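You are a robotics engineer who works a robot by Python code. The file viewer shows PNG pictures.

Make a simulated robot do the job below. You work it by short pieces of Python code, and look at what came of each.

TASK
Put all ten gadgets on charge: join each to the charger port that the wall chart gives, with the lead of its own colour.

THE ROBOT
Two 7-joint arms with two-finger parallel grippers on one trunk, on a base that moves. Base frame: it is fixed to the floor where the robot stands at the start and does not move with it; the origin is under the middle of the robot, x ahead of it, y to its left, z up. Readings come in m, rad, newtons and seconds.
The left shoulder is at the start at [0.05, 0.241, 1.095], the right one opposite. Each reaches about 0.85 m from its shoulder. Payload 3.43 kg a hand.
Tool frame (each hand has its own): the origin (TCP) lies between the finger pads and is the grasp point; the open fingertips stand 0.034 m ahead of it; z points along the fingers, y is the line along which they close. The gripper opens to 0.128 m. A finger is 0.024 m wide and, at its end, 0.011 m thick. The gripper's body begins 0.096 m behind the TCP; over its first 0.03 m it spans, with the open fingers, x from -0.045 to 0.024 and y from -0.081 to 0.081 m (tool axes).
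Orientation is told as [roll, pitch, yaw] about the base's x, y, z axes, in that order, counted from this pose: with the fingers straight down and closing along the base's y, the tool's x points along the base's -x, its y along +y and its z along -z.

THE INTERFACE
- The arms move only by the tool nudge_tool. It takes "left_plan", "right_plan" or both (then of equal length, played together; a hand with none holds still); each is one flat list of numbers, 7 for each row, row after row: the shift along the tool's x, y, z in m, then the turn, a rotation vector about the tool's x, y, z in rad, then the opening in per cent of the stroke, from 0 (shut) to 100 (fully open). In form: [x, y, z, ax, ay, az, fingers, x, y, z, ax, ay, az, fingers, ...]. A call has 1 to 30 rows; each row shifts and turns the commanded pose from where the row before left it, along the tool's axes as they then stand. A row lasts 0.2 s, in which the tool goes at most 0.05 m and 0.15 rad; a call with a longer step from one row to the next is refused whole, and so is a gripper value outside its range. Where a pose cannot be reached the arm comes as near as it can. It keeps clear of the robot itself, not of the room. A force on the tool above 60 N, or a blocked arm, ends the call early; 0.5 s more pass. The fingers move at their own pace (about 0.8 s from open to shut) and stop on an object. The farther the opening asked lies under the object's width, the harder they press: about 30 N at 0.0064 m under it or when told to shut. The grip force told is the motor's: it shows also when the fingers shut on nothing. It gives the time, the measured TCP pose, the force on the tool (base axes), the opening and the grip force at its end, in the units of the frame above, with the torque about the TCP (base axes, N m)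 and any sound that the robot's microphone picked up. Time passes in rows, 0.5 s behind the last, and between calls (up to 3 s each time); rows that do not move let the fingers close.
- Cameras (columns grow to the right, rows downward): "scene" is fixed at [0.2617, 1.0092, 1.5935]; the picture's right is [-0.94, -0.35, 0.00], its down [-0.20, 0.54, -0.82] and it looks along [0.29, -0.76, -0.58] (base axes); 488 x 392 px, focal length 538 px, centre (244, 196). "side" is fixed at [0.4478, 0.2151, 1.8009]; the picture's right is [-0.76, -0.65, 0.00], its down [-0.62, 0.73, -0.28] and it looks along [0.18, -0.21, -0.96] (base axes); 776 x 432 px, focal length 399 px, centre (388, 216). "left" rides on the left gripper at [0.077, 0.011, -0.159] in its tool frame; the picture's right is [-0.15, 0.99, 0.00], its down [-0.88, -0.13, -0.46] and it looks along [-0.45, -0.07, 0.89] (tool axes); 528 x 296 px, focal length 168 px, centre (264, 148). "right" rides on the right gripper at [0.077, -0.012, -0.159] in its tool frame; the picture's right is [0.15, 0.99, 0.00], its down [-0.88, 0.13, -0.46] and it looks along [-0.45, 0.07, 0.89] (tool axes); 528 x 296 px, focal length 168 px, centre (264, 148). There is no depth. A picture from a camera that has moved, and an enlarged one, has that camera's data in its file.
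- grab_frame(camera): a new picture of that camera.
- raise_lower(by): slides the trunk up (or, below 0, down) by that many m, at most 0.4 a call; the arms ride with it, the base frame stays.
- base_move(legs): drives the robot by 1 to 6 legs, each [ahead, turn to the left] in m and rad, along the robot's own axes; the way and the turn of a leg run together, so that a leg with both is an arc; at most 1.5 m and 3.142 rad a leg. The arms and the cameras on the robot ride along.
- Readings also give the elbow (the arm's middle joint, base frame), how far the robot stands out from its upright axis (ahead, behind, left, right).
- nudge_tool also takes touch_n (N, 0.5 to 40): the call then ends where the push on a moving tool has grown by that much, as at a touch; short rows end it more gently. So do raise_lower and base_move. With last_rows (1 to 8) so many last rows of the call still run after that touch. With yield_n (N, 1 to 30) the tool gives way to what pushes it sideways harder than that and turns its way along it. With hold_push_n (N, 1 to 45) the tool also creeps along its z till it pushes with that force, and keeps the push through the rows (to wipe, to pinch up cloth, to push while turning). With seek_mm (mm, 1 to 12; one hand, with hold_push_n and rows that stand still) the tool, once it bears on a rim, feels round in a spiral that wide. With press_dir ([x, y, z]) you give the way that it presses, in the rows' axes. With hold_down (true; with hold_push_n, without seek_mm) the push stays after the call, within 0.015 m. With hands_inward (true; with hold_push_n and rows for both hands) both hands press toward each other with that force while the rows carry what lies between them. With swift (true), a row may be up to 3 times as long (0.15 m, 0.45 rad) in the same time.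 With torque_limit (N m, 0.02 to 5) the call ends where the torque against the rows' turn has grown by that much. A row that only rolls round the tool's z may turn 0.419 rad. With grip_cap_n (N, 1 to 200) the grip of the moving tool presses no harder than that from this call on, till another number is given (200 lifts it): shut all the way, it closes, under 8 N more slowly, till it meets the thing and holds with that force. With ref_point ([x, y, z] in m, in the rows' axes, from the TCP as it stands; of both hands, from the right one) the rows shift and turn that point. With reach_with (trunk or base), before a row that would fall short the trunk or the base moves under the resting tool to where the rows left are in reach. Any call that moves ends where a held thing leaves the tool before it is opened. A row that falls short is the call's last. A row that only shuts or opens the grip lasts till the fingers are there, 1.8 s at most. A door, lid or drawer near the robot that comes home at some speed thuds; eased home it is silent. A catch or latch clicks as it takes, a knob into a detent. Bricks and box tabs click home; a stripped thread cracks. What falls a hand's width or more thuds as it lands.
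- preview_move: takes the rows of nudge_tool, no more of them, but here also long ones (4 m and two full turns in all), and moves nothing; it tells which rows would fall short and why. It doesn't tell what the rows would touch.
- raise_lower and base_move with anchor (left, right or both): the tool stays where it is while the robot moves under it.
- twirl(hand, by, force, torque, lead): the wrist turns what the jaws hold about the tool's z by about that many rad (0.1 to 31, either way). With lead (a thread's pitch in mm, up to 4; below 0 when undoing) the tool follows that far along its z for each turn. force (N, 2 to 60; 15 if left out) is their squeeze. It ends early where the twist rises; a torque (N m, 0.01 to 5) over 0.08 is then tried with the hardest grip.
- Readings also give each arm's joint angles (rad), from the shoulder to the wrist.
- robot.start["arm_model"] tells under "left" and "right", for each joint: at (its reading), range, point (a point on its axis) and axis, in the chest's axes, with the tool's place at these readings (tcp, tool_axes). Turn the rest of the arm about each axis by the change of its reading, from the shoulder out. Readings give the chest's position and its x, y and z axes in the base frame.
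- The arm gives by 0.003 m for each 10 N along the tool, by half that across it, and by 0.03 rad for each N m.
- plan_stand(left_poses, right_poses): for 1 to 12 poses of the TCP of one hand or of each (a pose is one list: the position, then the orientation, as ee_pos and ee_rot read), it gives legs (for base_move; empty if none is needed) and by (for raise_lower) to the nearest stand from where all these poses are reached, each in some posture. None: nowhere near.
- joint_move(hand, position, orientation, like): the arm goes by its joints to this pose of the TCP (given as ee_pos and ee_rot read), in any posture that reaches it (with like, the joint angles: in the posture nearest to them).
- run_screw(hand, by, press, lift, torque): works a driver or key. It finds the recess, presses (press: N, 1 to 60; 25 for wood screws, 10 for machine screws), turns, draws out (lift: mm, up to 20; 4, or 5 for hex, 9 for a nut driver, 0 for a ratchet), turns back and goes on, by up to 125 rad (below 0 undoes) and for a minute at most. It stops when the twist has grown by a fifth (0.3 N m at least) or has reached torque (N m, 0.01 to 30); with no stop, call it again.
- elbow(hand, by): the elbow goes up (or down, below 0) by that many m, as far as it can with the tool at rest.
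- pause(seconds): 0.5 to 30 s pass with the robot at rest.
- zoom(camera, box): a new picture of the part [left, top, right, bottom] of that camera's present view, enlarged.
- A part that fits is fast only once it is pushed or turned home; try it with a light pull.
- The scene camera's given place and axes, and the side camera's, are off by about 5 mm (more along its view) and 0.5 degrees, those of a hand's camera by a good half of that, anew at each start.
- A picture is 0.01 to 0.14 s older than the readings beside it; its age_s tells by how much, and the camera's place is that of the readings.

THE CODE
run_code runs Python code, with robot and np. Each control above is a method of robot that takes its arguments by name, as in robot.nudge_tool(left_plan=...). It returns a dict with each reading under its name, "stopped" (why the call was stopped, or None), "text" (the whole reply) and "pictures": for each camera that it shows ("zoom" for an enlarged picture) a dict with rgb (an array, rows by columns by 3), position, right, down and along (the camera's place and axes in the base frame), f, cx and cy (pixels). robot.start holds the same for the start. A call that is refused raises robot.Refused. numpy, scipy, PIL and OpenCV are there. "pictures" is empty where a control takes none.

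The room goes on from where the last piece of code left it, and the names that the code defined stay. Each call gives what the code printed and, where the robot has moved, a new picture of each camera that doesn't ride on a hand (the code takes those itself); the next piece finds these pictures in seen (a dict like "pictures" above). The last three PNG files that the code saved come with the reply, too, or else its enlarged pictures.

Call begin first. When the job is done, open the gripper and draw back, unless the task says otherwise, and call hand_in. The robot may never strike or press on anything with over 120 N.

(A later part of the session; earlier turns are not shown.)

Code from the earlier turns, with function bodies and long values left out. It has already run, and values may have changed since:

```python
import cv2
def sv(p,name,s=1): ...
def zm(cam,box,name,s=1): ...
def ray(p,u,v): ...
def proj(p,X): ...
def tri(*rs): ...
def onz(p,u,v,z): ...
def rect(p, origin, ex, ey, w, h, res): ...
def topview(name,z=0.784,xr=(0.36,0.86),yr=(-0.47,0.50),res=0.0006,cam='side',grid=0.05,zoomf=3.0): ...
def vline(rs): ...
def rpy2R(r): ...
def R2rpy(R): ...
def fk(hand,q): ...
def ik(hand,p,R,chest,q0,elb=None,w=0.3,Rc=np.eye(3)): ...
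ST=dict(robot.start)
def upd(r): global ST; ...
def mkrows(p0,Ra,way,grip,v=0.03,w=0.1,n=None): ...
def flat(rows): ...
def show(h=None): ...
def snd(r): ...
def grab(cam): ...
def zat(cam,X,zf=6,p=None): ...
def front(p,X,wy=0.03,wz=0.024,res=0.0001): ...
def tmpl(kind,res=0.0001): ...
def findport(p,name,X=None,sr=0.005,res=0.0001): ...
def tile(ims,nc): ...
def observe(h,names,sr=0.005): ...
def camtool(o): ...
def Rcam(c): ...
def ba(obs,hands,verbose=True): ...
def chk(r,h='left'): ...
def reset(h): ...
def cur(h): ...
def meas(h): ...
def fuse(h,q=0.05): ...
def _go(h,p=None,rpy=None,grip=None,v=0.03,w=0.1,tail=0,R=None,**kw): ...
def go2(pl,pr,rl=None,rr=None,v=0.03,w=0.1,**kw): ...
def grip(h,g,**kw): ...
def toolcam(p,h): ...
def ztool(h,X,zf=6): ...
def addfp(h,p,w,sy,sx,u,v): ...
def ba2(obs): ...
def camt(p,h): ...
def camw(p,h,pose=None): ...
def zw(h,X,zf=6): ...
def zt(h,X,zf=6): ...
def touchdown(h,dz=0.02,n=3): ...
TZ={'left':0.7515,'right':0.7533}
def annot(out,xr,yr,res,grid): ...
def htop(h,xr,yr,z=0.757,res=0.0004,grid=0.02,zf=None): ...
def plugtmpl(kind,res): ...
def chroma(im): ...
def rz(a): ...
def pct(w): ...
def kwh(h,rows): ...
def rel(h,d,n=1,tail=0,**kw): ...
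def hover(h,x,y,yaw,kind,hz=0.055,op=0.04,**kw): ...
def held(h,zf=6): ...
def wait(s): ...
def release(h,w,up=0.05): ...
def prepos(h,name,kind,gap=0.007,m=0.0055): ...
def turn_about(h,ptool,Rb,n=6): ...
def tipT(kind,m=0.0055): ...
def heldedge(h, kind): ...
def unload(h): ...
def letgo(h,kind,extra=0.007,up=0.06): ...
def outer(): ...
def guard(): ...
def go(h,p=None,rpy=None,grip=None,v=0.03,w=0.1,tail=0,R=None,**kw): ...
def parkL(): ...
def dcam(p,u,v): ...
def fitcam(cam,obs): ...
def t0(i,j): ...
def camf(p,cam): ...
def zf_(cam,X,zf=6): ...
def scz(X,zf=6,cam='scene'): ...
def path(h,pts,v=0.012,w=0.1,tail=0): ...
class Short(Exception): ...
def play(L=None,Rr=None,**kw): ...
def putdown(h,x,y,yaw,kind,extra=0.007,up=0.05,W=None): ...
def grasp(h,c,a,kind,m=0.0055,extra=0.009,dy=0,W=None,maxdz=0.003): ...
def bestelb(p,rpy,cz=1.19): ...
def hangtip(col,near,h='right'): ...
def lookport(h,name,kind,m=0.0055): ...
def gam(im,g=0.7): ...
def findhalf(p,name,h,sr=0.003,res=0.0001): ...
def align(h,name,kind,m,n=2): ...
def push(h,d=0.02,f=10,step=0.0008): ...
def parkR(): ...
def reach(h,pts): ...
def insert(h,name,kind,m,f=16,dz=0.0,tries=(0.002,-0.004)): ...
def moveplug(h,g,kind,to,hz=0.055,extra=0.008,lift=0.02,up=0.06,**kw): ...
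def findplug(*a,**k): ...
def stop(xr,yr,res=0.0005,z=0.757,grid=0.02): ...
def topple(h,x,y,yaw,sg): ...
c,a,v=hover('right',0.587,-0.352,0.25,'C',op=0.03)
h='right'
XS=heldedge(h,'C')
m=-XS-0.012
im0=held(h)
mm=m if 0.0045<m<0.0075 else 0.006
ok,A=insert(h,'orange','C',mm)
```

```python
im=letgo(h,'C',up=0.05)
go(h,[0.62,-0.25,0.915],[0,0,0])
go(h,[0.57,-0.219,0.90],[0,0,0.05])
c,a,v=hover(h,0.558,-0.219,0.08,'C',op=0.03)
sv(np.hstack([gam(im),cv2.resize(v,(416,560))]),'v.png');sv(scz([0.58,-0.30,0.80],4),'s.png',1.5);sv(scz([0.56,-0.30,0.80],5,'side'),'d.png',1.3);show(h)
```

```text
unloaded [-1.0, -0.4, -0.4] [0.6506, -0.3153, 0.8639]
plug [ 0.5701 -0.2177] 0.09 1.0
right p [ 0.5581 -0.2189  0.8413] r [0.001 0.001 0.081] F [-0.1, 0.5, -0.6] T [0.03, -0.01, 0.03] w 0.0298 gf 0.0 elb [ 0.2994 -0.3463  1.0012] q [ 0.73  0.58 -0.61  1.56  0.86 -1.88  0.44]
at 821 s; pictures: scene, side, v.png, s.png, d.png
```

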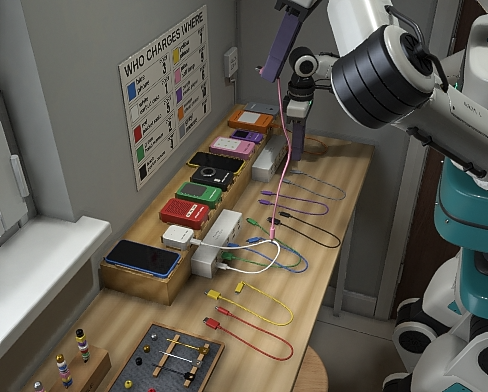

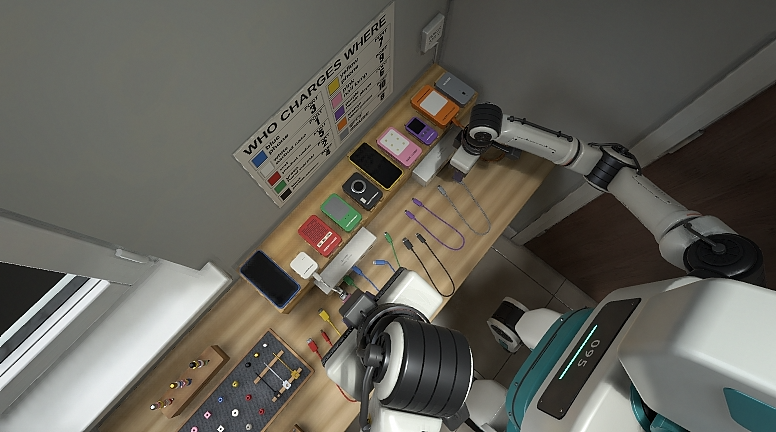

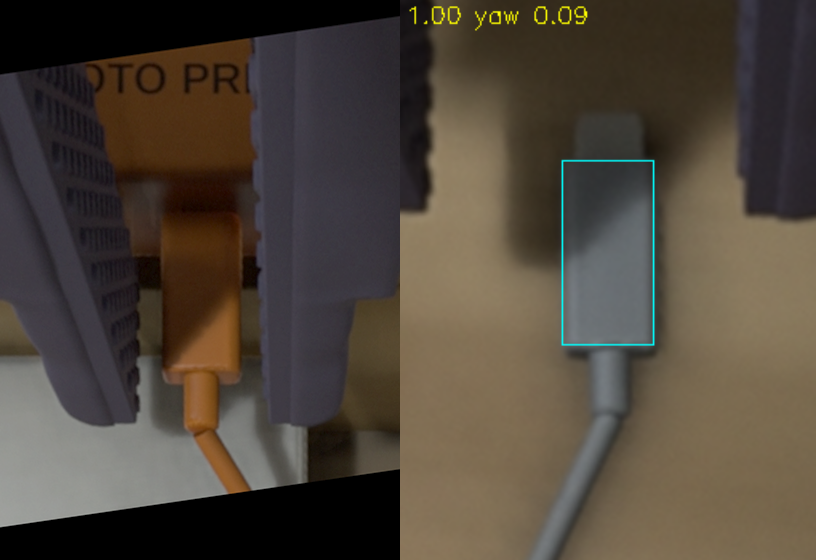

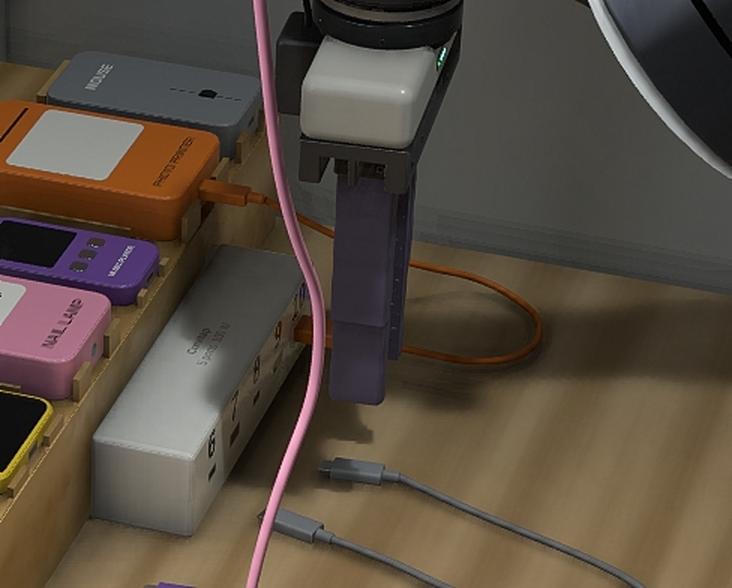

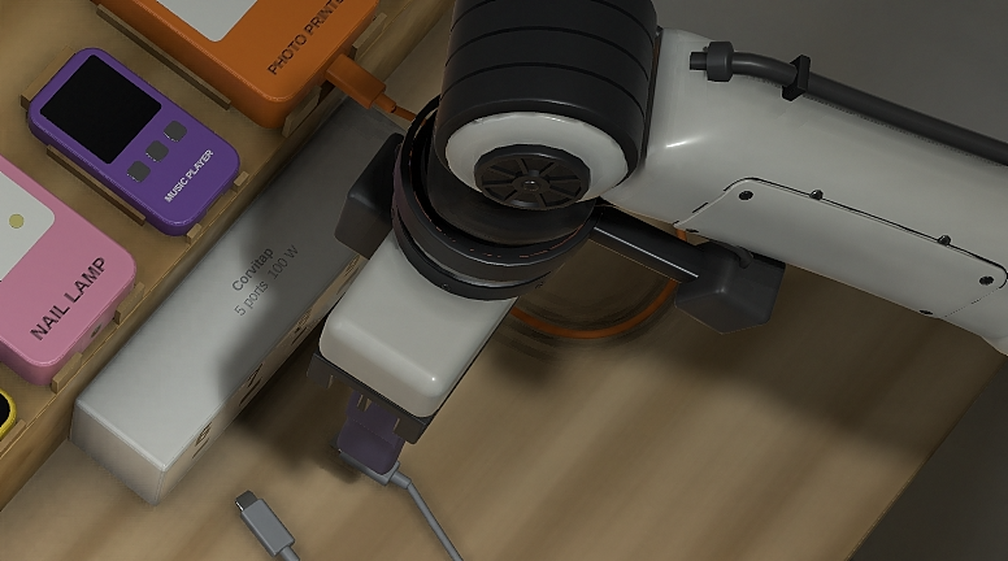

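```python
assert grasp(h,c,a,'C',m=0.006)
rel(h,[0,0,0.04],4)
go(h,[0.575,-0.235,0.895],[0,0,0.05],v=0.012,tail=1)
XS=heldedge(h,'C');m=-XS-0.012;print('m',m)
im0=held(h)
mm=m if 0.0045<m<0.0075 else 0.006
go(h,[0.61,-0.30,0.90],[0,0,0],v=0.012)
go(h,[0.614,-0.36,0.885],[0,0,0],v=0.012,tail=1)
print(outer())
sv(gam(im0),'v.png');sv(scz([0.55,-0.27,0.80],3.5),'s.png',1.5);sv(stop([0.37,0.70],[-0.45,-0.05],0.0005),'top.png');show(h)
```

```text
grasp: touch dz -0.0013 width 0.0108 force 29.9 [-0.1, -0.4, -0.5]
m 0.005499999999999998
-0.4201
right p [ 0.6134 -0.3599  0.8854] r [0.001 0.003 0.003] F [0.2, 0.0, 0.0] T [0.01, 0.01, -0.03] w 0.0108 gf 30.3 elb [ 0.3244 -0.3568  1.0395] q [ 0.91  0.6  -0.38  1.12  0.71 -1.9   0.03]
at 841 s; pictures: scene, side, v.png, s.png, top.png
```

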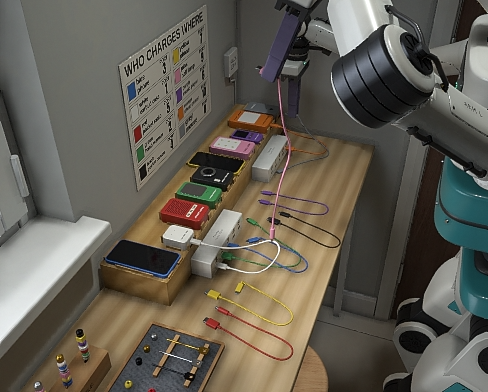

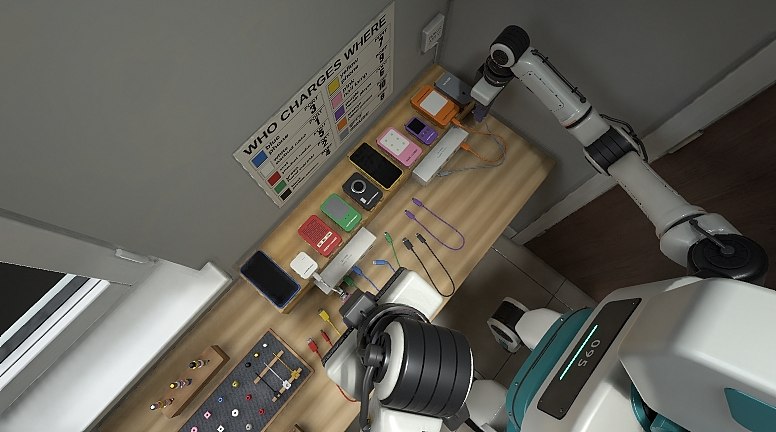

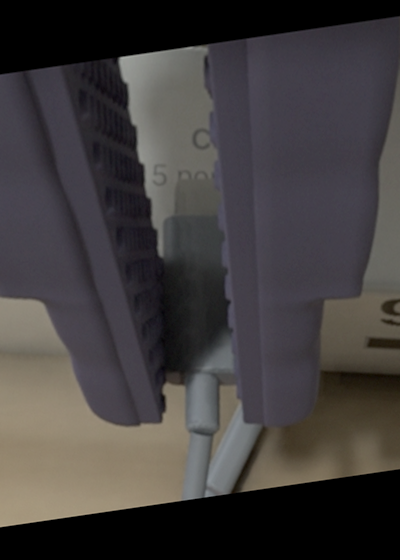

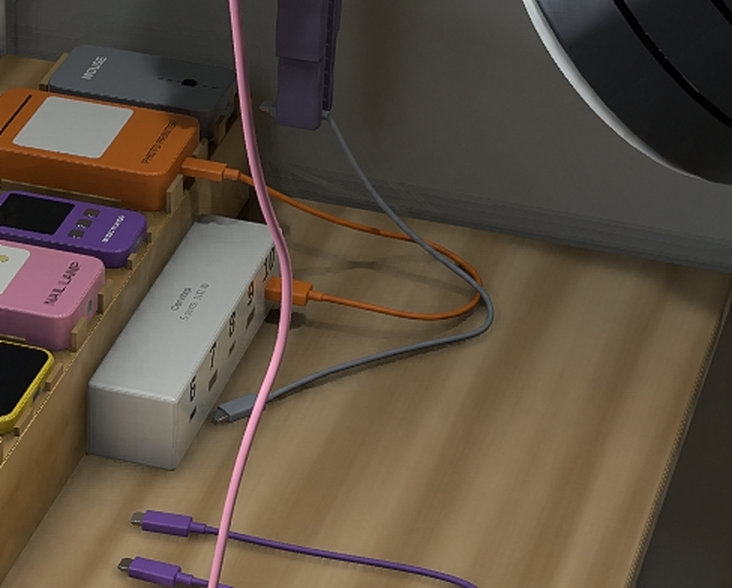

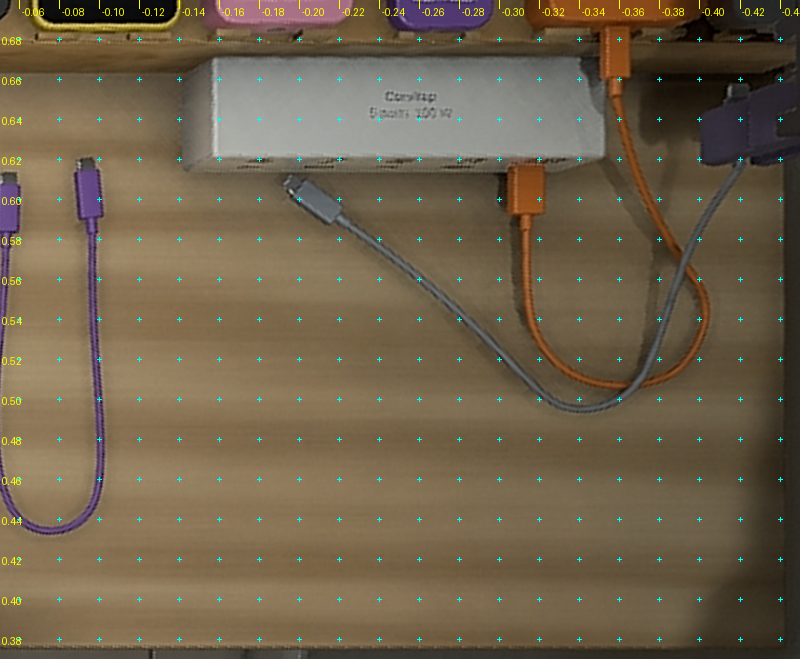

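```python
guard();print(ST['right_elbow'])
r=go(h,prepos(h,'grey','C',0.03,mm)+[0,0,0.008],[0,0,0],v=0.005,touch_n=5)
print(outer(),r['stopped'],ST['right_elbow'])
assert not r['stopped']
ok,A=insert(h,'grey','C',mm)
sv(gam(A),'a.png');sv(gam(held(h)),'v.png');sv(stop([0.37,0.70],[-0.45,-0.05],0.0005),'top.png');show(h);print(outer())
```

```text
[0.3372, -0.308, 1.0167]
-0.4511 None [0.3379, -0.3244, 1.0216]
align dy -0.0017 dz 0.0004 s 0.44
align dy 0.0004 dz -0.0014 s 0.49
align dy 0.0004 dz -0.0009 s 0.51
  est off right [-0.006  -0.0014  0.0009] [-0.002   0.019   0.0034]
   heard: snap
push: went [ 0.0136 -0.0014  0.0009] F [-12.6, 1.6, 3.5] ['heard: snap'] no stop
right p [ 0.652  -0.3944  0.8626] r [ 0.002  0.017 -0.005] F [-12.6, 1.6, 3.5] T [0.05, 0.33, 0.03] w 0.0108 gf 29.9 elb [ 0.3693 -0.3087  1.0702] q [ 1.08  0.41 -0.1   0.63  0.27 -1.75 -0.27]
-0.4541
at 853 s; pictures: scene, side, a.png, v.png, top.png
```

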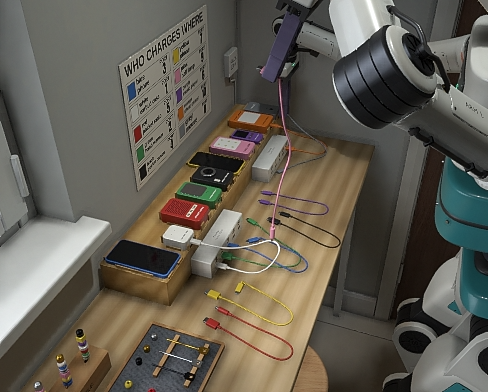

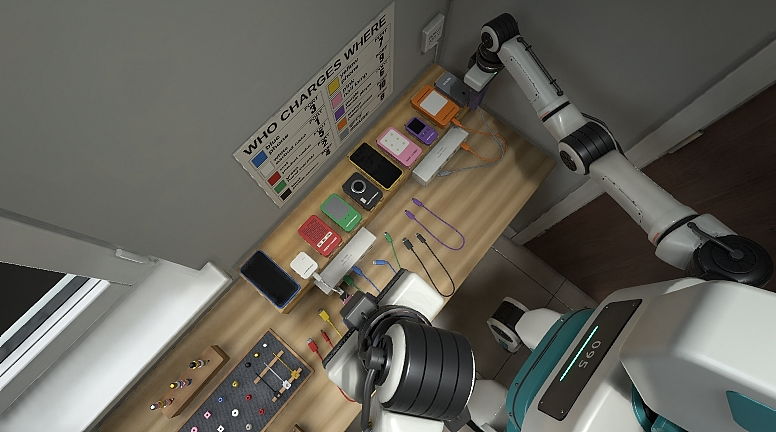

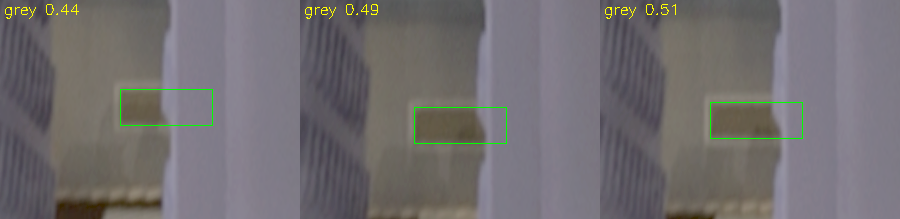

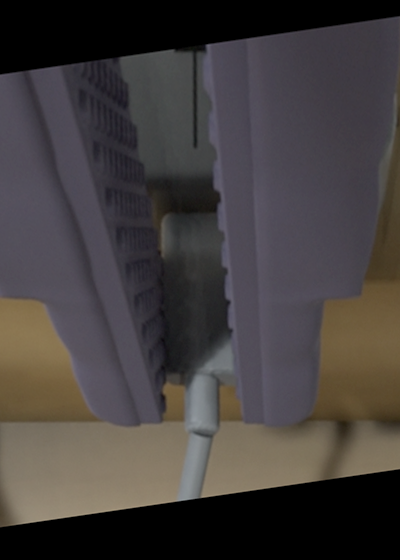

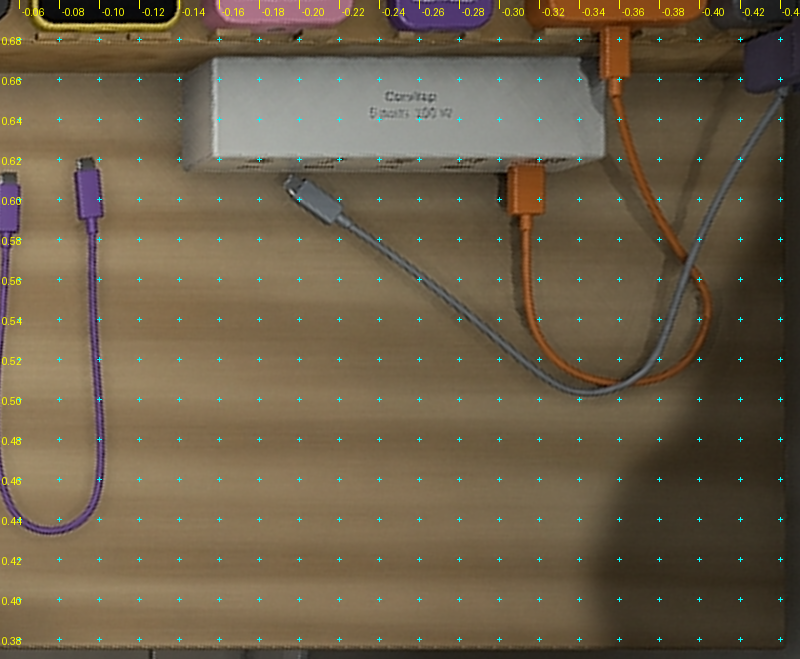

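```python
im=letgo(h,'C',extra=0.006,up=0.045)
go(h,[0.63,-0.30,0.915],[0,0,0])
go(h,[0.60,-0.21,0.90],[0,0,0.3])
reach(h,[([0.59,-0.215,0.79],[0,0,0.95])])
go(h,[0.585,-0.21,0.86],[0,0,0.6],grip=pct(0.03),tail=2)
sv(gam(im),'v.png');sv(gam(htop(h,[0.50,0.66],[-0.32,-0.14],res=0.00025)),'top.png');sv(scz([0.60,-0.22,0.78],6),'s.png',1.5);show(h)
```

```text
unloaded [-1.5, 0.4, -0.3] [0.6515, -0.3943, 0.8623]
every row is in reach
right p [ 0.5853 -0.2105  0.8604] r [0.002 0.    0.602] F [-0.7, 0.2, 0.4] T [-0.01, -0.03, -0.01] w 0.0299 gf 0.0 elb [ 0.3269 -0.351   1.0385] q [ 0.93  0.61 -0.82  1.44  1.   -1.8  -0.04]
at 864 s; pictures: scene, side, v.png, top.png, s.png
```

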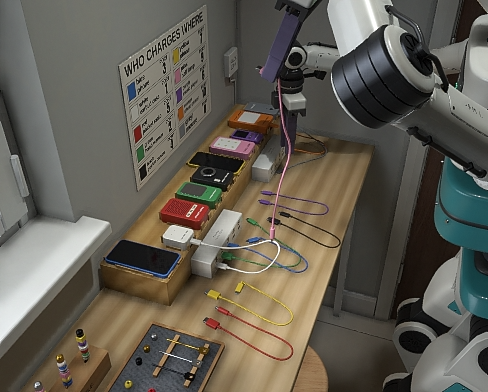

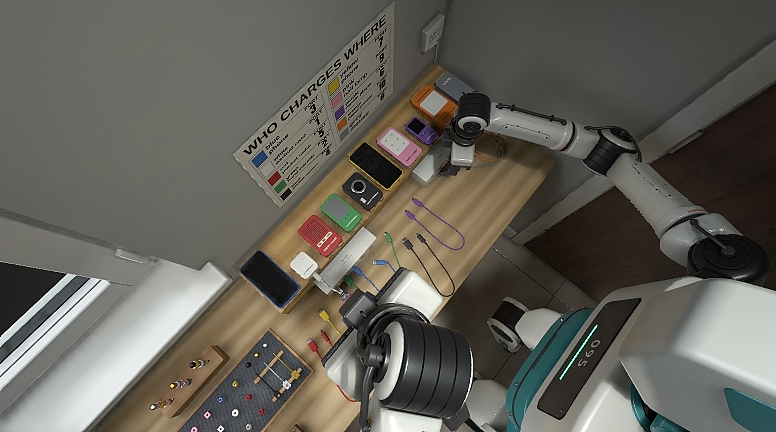

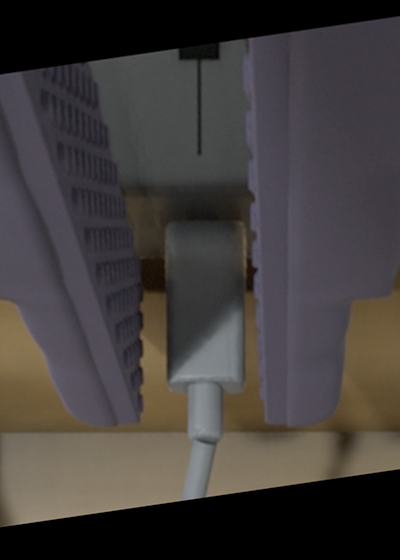

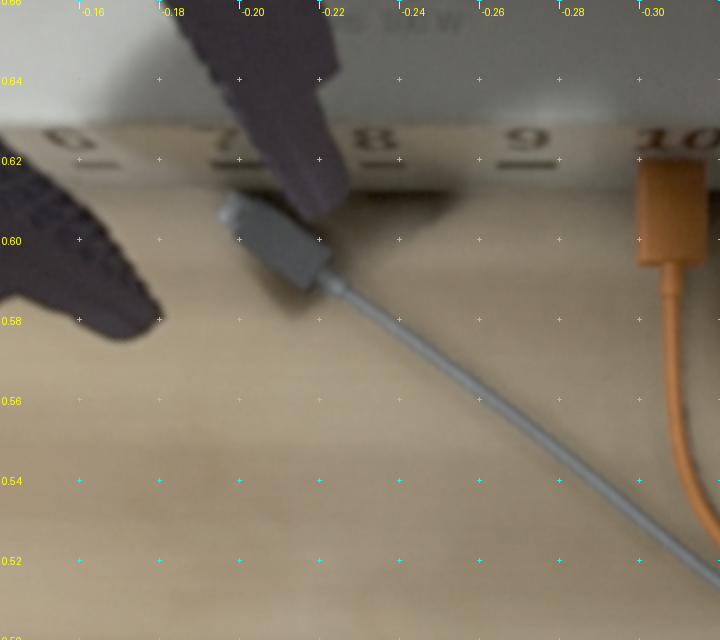

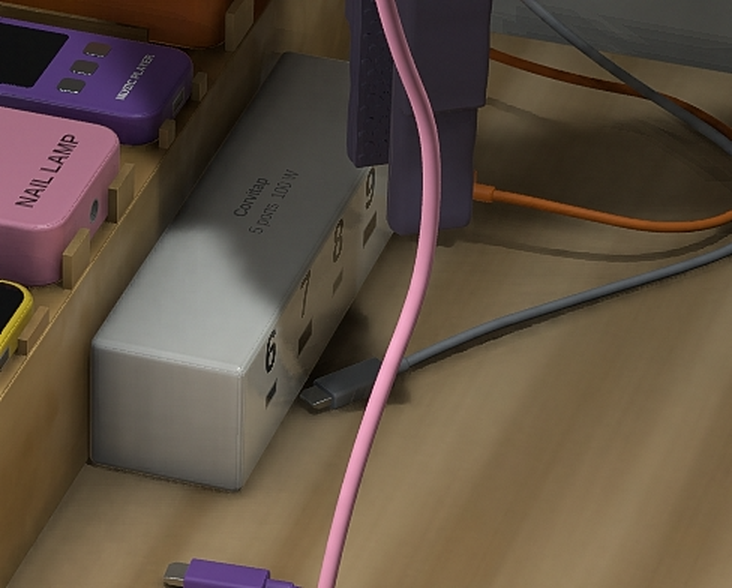

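```python
zt_=TZ[h]+0.034
go(h,[0.577,-0.2415,0.83],[0,0,0.93],grip=pct(0.014),v=0.012,tail=2)
im1=gam(htop(h,[0.52,0.64],[-0.30,-0.18],res=0.00025,z=0.762))
r=go(h,[0.577,-0.2415,zt_+0.003],[0,0,0.93],v=0.004,touch_n=2.5)
im2=gam(held(h))
print(r['stopped'])
sv(im1,'top.png');sv(im2,'v.png');sv(scz([0.59,-0.23,0.78],6),'s.png',1.5);show(h)
```

```text
None
right p [ 0.5765 -0.2412  0.7871] r [0.    0.    0.927] F [0.1, 0.2, 0.5] T [0.0, 0.01, 0.01] w 0.0137 gf 0.0 elb [ 0.2873 -0.2787  0.9477] q [ 0.58  0.32 -0.23  1.37  0.41 -1.89 -0.77]
at 872 s; pictures: scene, side, top.png, v.png, s.png
```

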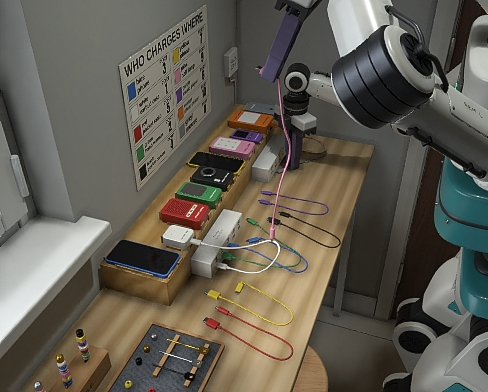

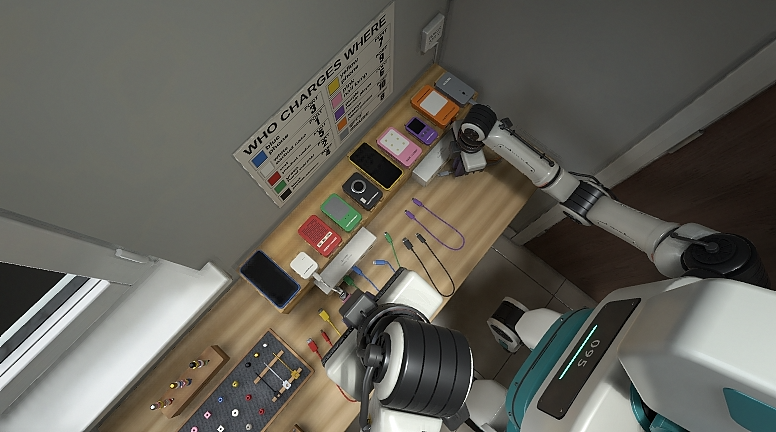

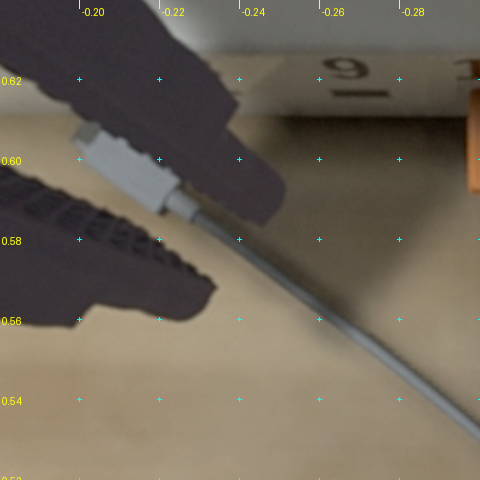

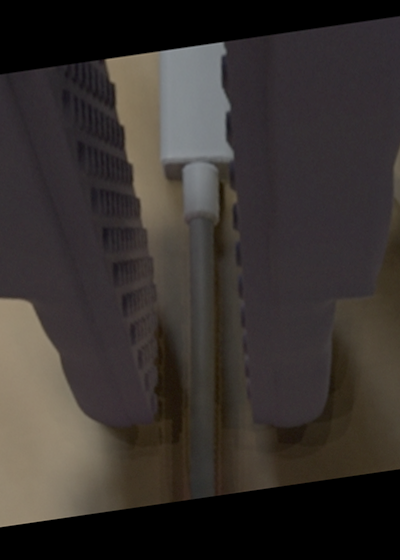

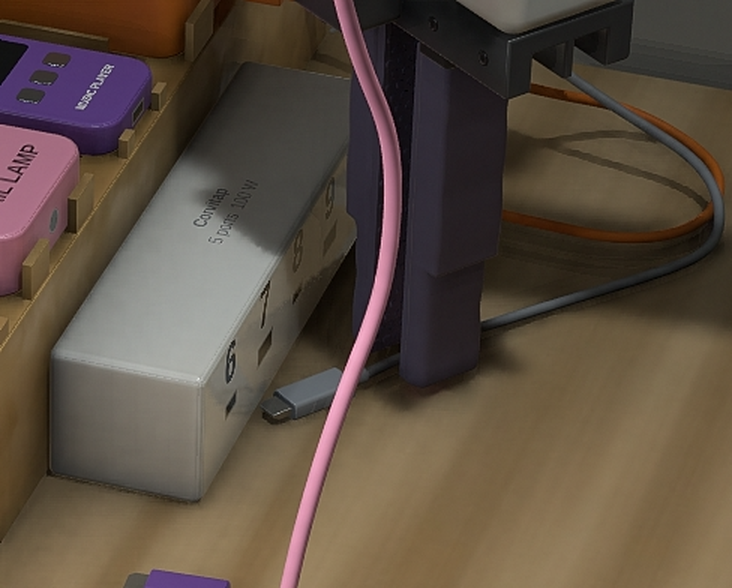

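```python
grip(h,pct(0.002));print(ST['right_gripper_width'],ST['right_grip_force'])
go(h,[0.525,-0.232,zt_+0.002],[0,0,0.65],v=0.006,w=0.04,tail=1)
im2=gam(held(h))
grip(h,pct(0.016));rel(h,[0,0,0.055],5,tail=2)
sv(gam(htop(h,[0.48,0.64],[-0.30,-0.12],res=0.00025)),'top.png');sv(im2,'v.png');sv(scz([0.55,-0.23,0.78],6),'s.png',1.5);show(h)
```

```text
0.003 29.6
right p [ 0.5254 -0.2317  0.842 ] r [ 0.001 -0.004  0.653] F [-0.2, -0.3, -0.1] T [0.02, 0.01, -0.01] w 0.0156 gf 0.1 elb [ 0.2654 -0.338   0.963 ] q [ 0.55  0.53 -0.37  1.7   0.71 -2.01 -0.22]
at 878 s; pictures: scene, side, top.png, v.png, s.png
```

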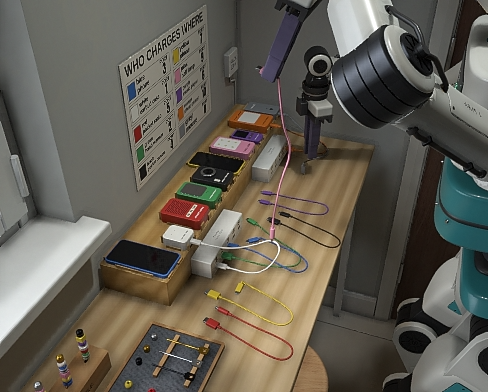

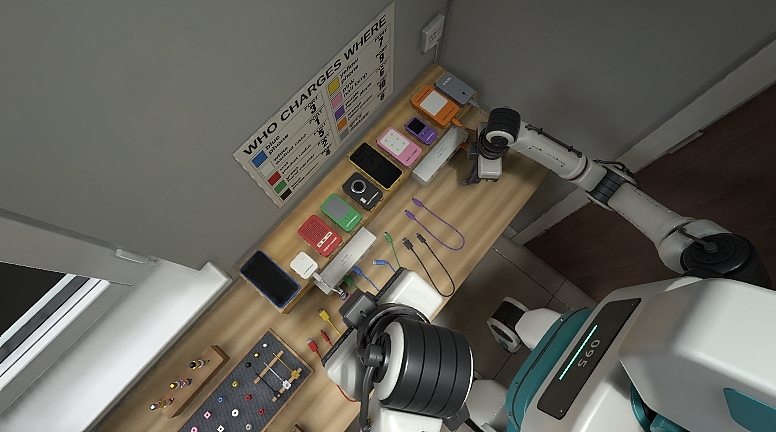

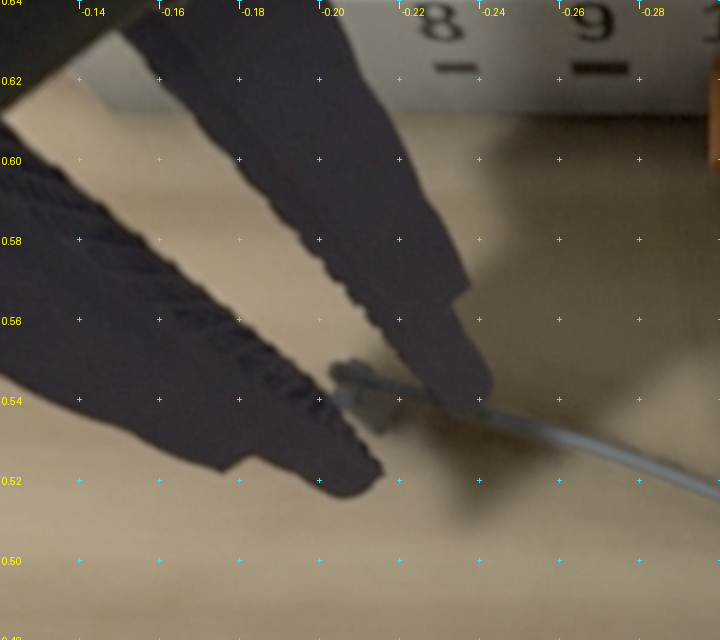

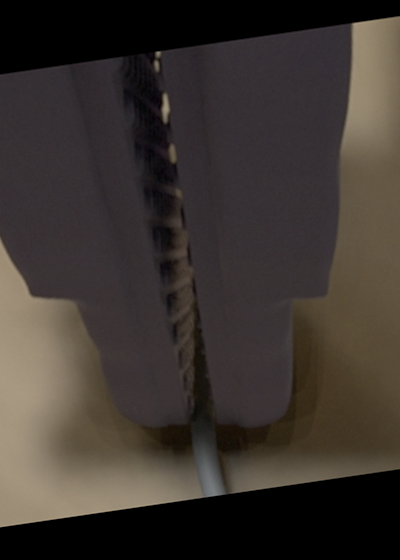

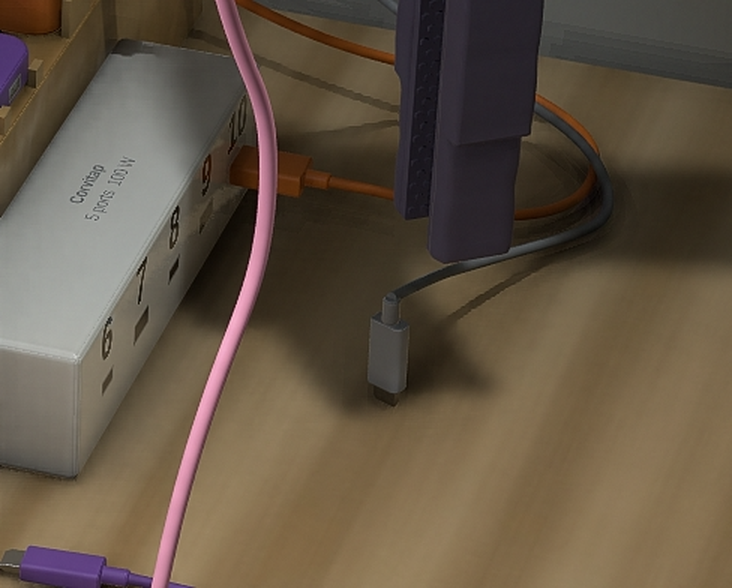

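```python
go(h,[0.56,-0.26,0.90],[0,0,0.3],v=0.015,tail=2)
ps=zf_('scene',[0.54,-0.22,0.77],6);ph=zw(h,[0.54,-0.21,0.77],4)
sv(ps,'s.png',1.5);sv(gam(ph['rgb']),'hh.png',1.5);sv(scz([0.54,-0.22,0.77],6,'side'),'d.png',1.3);show(h)
```

```text
right p [ 0.5595 -0.2604  0.9011] r [-0.001  0.     0.3  ] F [-0.1, 0.3, -0.8] T [0.05, 0.01, 0.03] w 0.0156 gf 0.0 elb [ 0.3056 -0.3649  1.0222] q [ 0.8   0.64 -0.51  1.57  0.91 -2.01  0.14]
at 884 s; pictures: scene, side, s.png, hh.png, d.png
```

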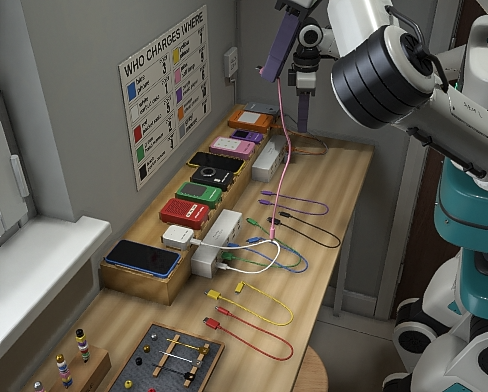

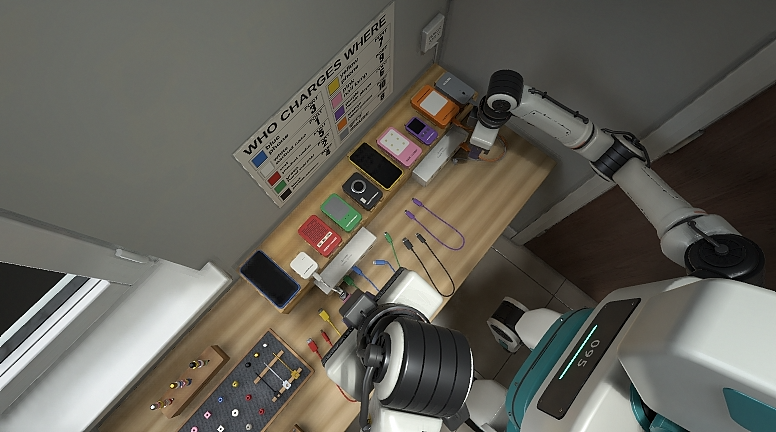

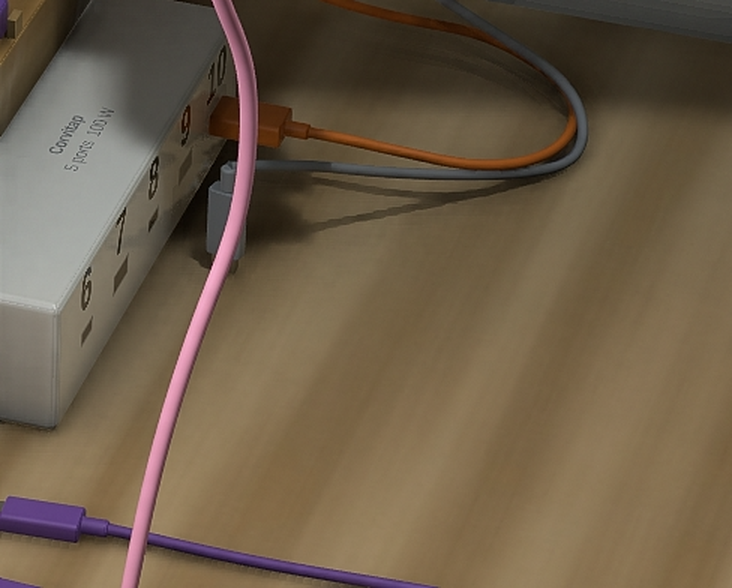

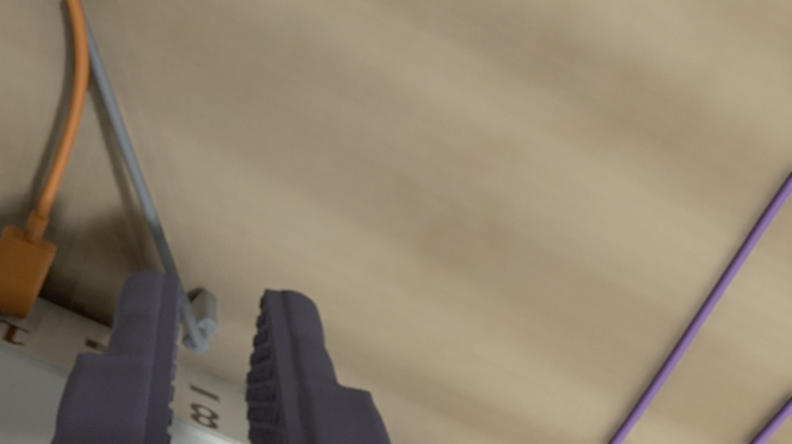

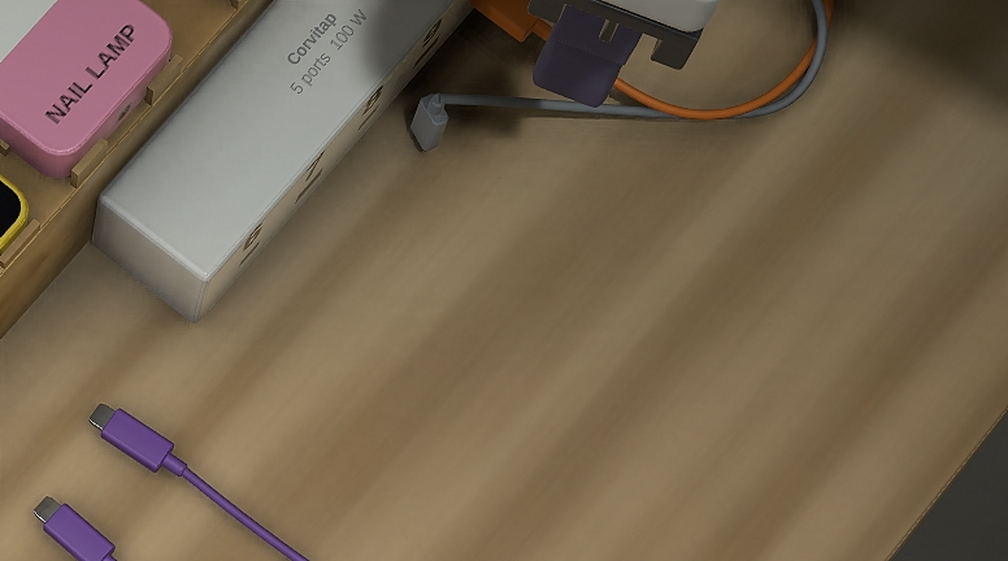

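```python
wait(3)
ps=zf_('scene',[0.57,-0.25,0.77],6);pd=zf_('side',[0.57,-0.25,0.77],6)
sv(ps,'s.png',2);sv(pd,'d.png',1.5)
```

```text
at 890 s; pictures: scene, side, s.png, d.png
```

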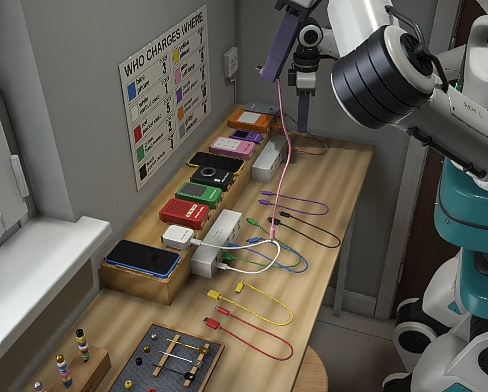

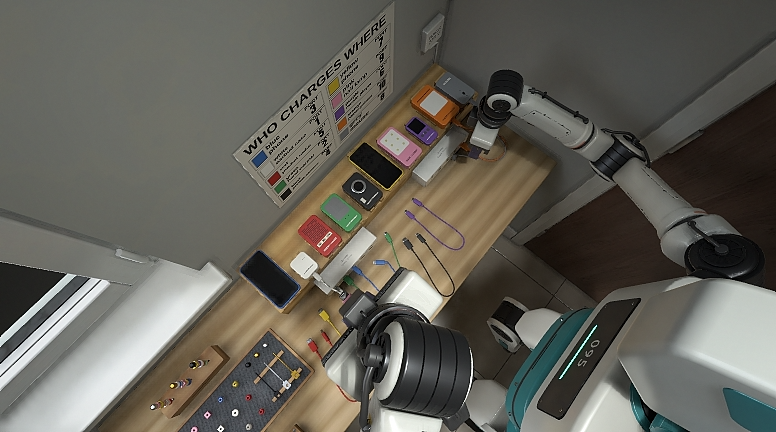

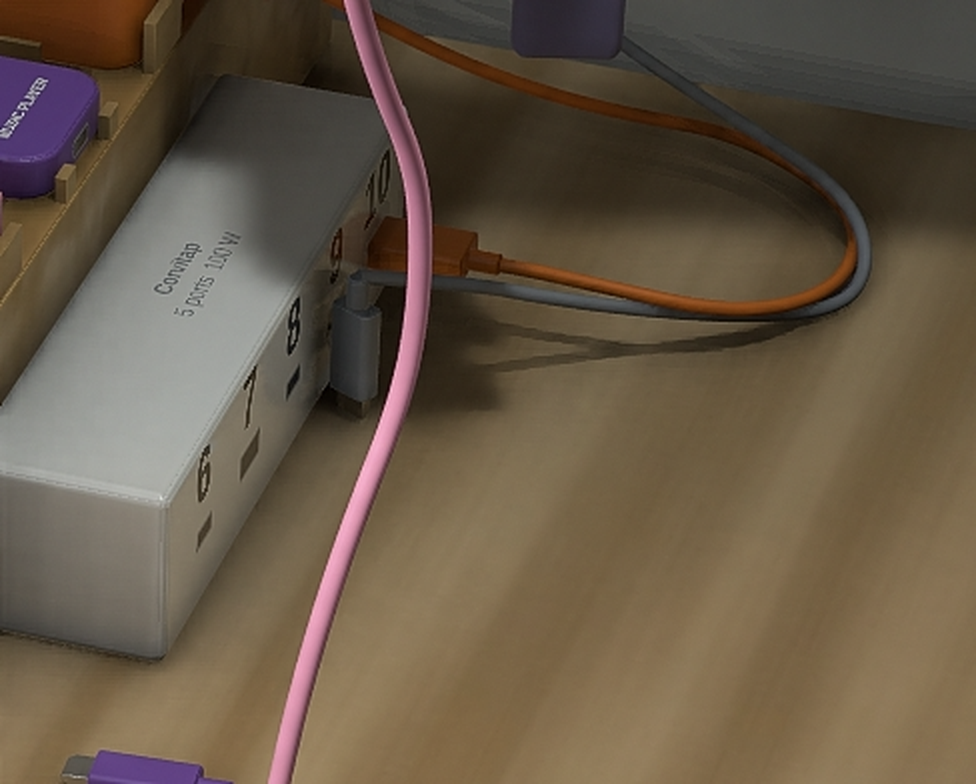

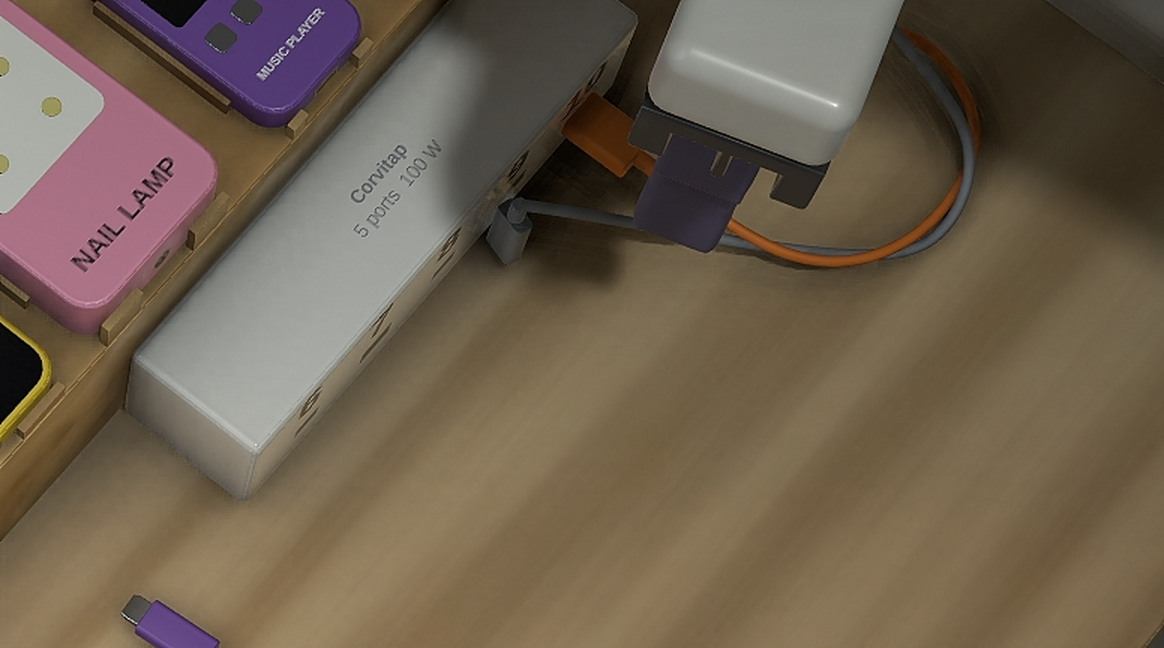

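```python
X,e=tri(ray(ps,360/2,276/2),ray(pd,518/1.5,205/1.5));print(X,e)
go(h,[X[0]-0.022,X[1]-0.014,0.845],[0,0,0.5],grip=pct(0.028),v=0.02,tail=1)
ps=zf_('scene',[0.57,-0.25,0.77],6)
sv(gam(htop(h,[0.50,0.64],[-0.34,-0.20],res=0.00025,z=0.782)),'top.png');sv(ps,'s.png',2);show(h)
```

```text
[ 0.6061 -0.2601  0.7889] [0.000576579306619042, 0.0005765793066192931]
right p [ 0.5834 -0.2756  0.8437] r [ 0.    -0.002  0.504] F [-0.4, 1.1, -1.0] T [0.01, -0.03, 0.0] w 0.0277 gf 0.1 elb [ 0.3018 -0.3581  1.0127] q [ 0.78  0.62 -0.55  1.39  0.84 -1.85 -0.17]
at 896 s; pictures: scene, side, top.png, s.png
```

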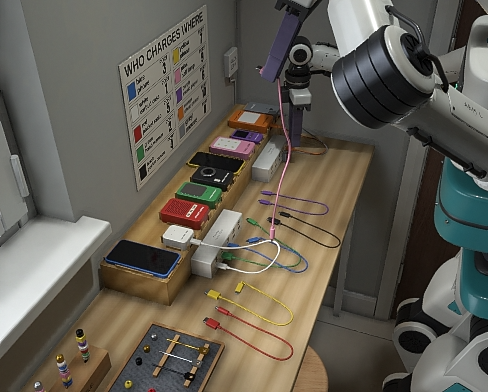

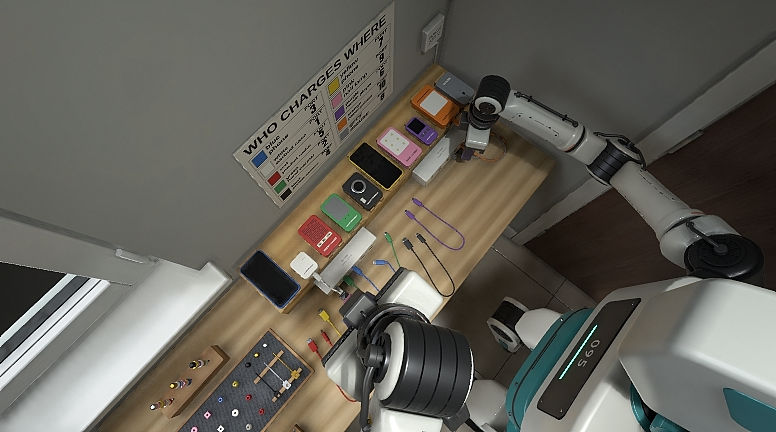

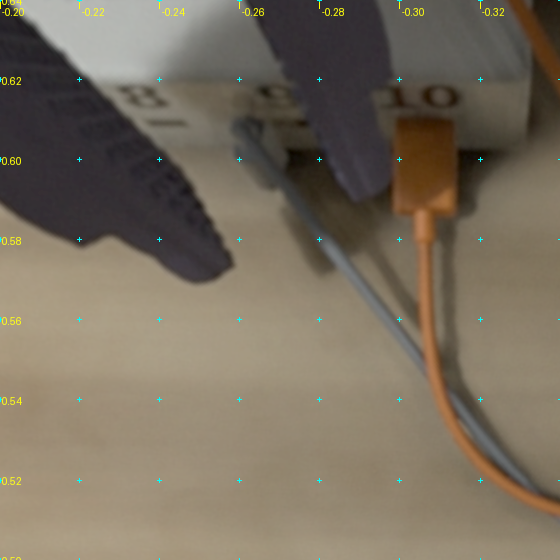

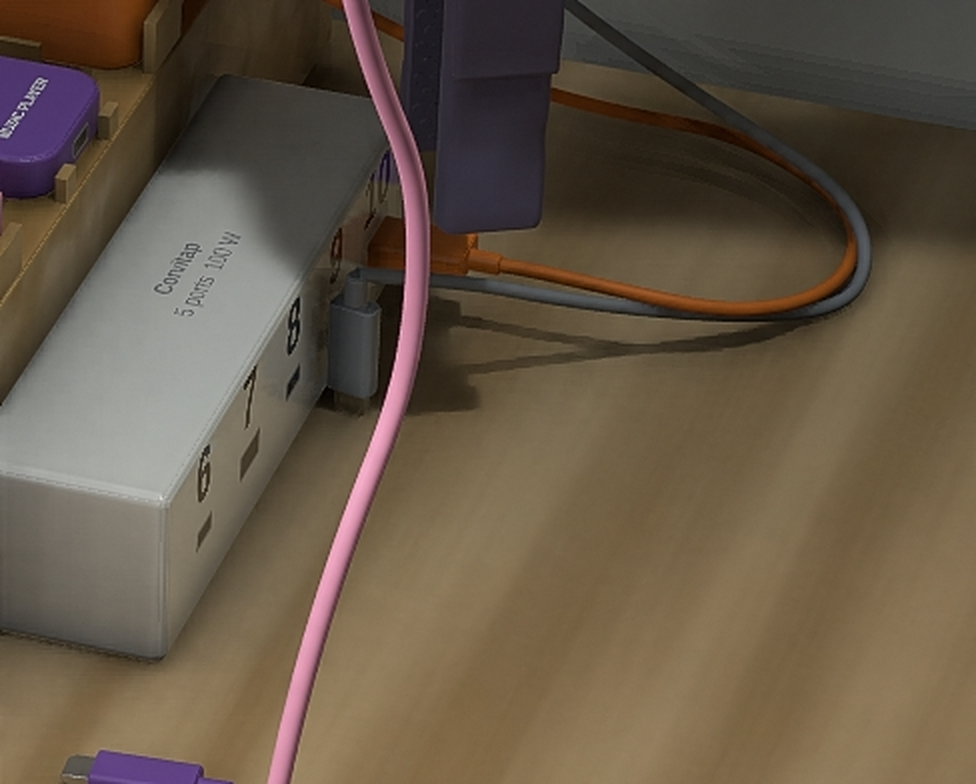

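```python
go(h,[0.584,-0.2785,0.828],[0,0,0.62],grip=pct(0.015),v=0.008,tail=2)
r=go(h,[0.584,-0.2785,0.811],[0,0,0.62],v=0.003,touch_n=2.5);print(r['stopped'])
s0=scz([0.58,-0.25,0.77],6)
grip(h,pct(0.002));print(ST['right_gripper_width'],ST['right_grip_force'])
rel(h,[-0.003,0,0.006],2)
go(h,[0.579,-0.244,0.817],[0,0,0.55],v=0.006,tail=3)
s1=scz([0.58,-0.25,0.77],6)
path(h,[([0.579,-0.244,0.812],[0,0,0.55]),([0.560,-0.248,0.804],[0,0,0.55]),([0.545,-0.251,0.794],[0,0,0.55]),([0.536,-0.253,0.788],[0,0,0.55])],v=0.004,tail=2)
s2=scz([0.58,-0.25,0.77],6)
sv(np.hstack([s0,s1,s2]),'s.png',1.1);sv(scz([0.57,-0.24,0.76],6,'side'),'d.png',1.3);show(h)
```

```text
None
0.0029 30.5
right p [ 0.5365 -0.2533  0.7884] r [0.003 0.002 0.551] F [-0.8, 0.7, 0.3] T [0.03, 0.01, -0.03] w 0.0029 gf 29.5 elb [ 0.2516 -0.3127  0.9393] q [ 0.47  0.43 -0.26  1.56  0.53 -1.91 -0.31]
at 911 s; pictures: scene, side, s.png, d.png
```

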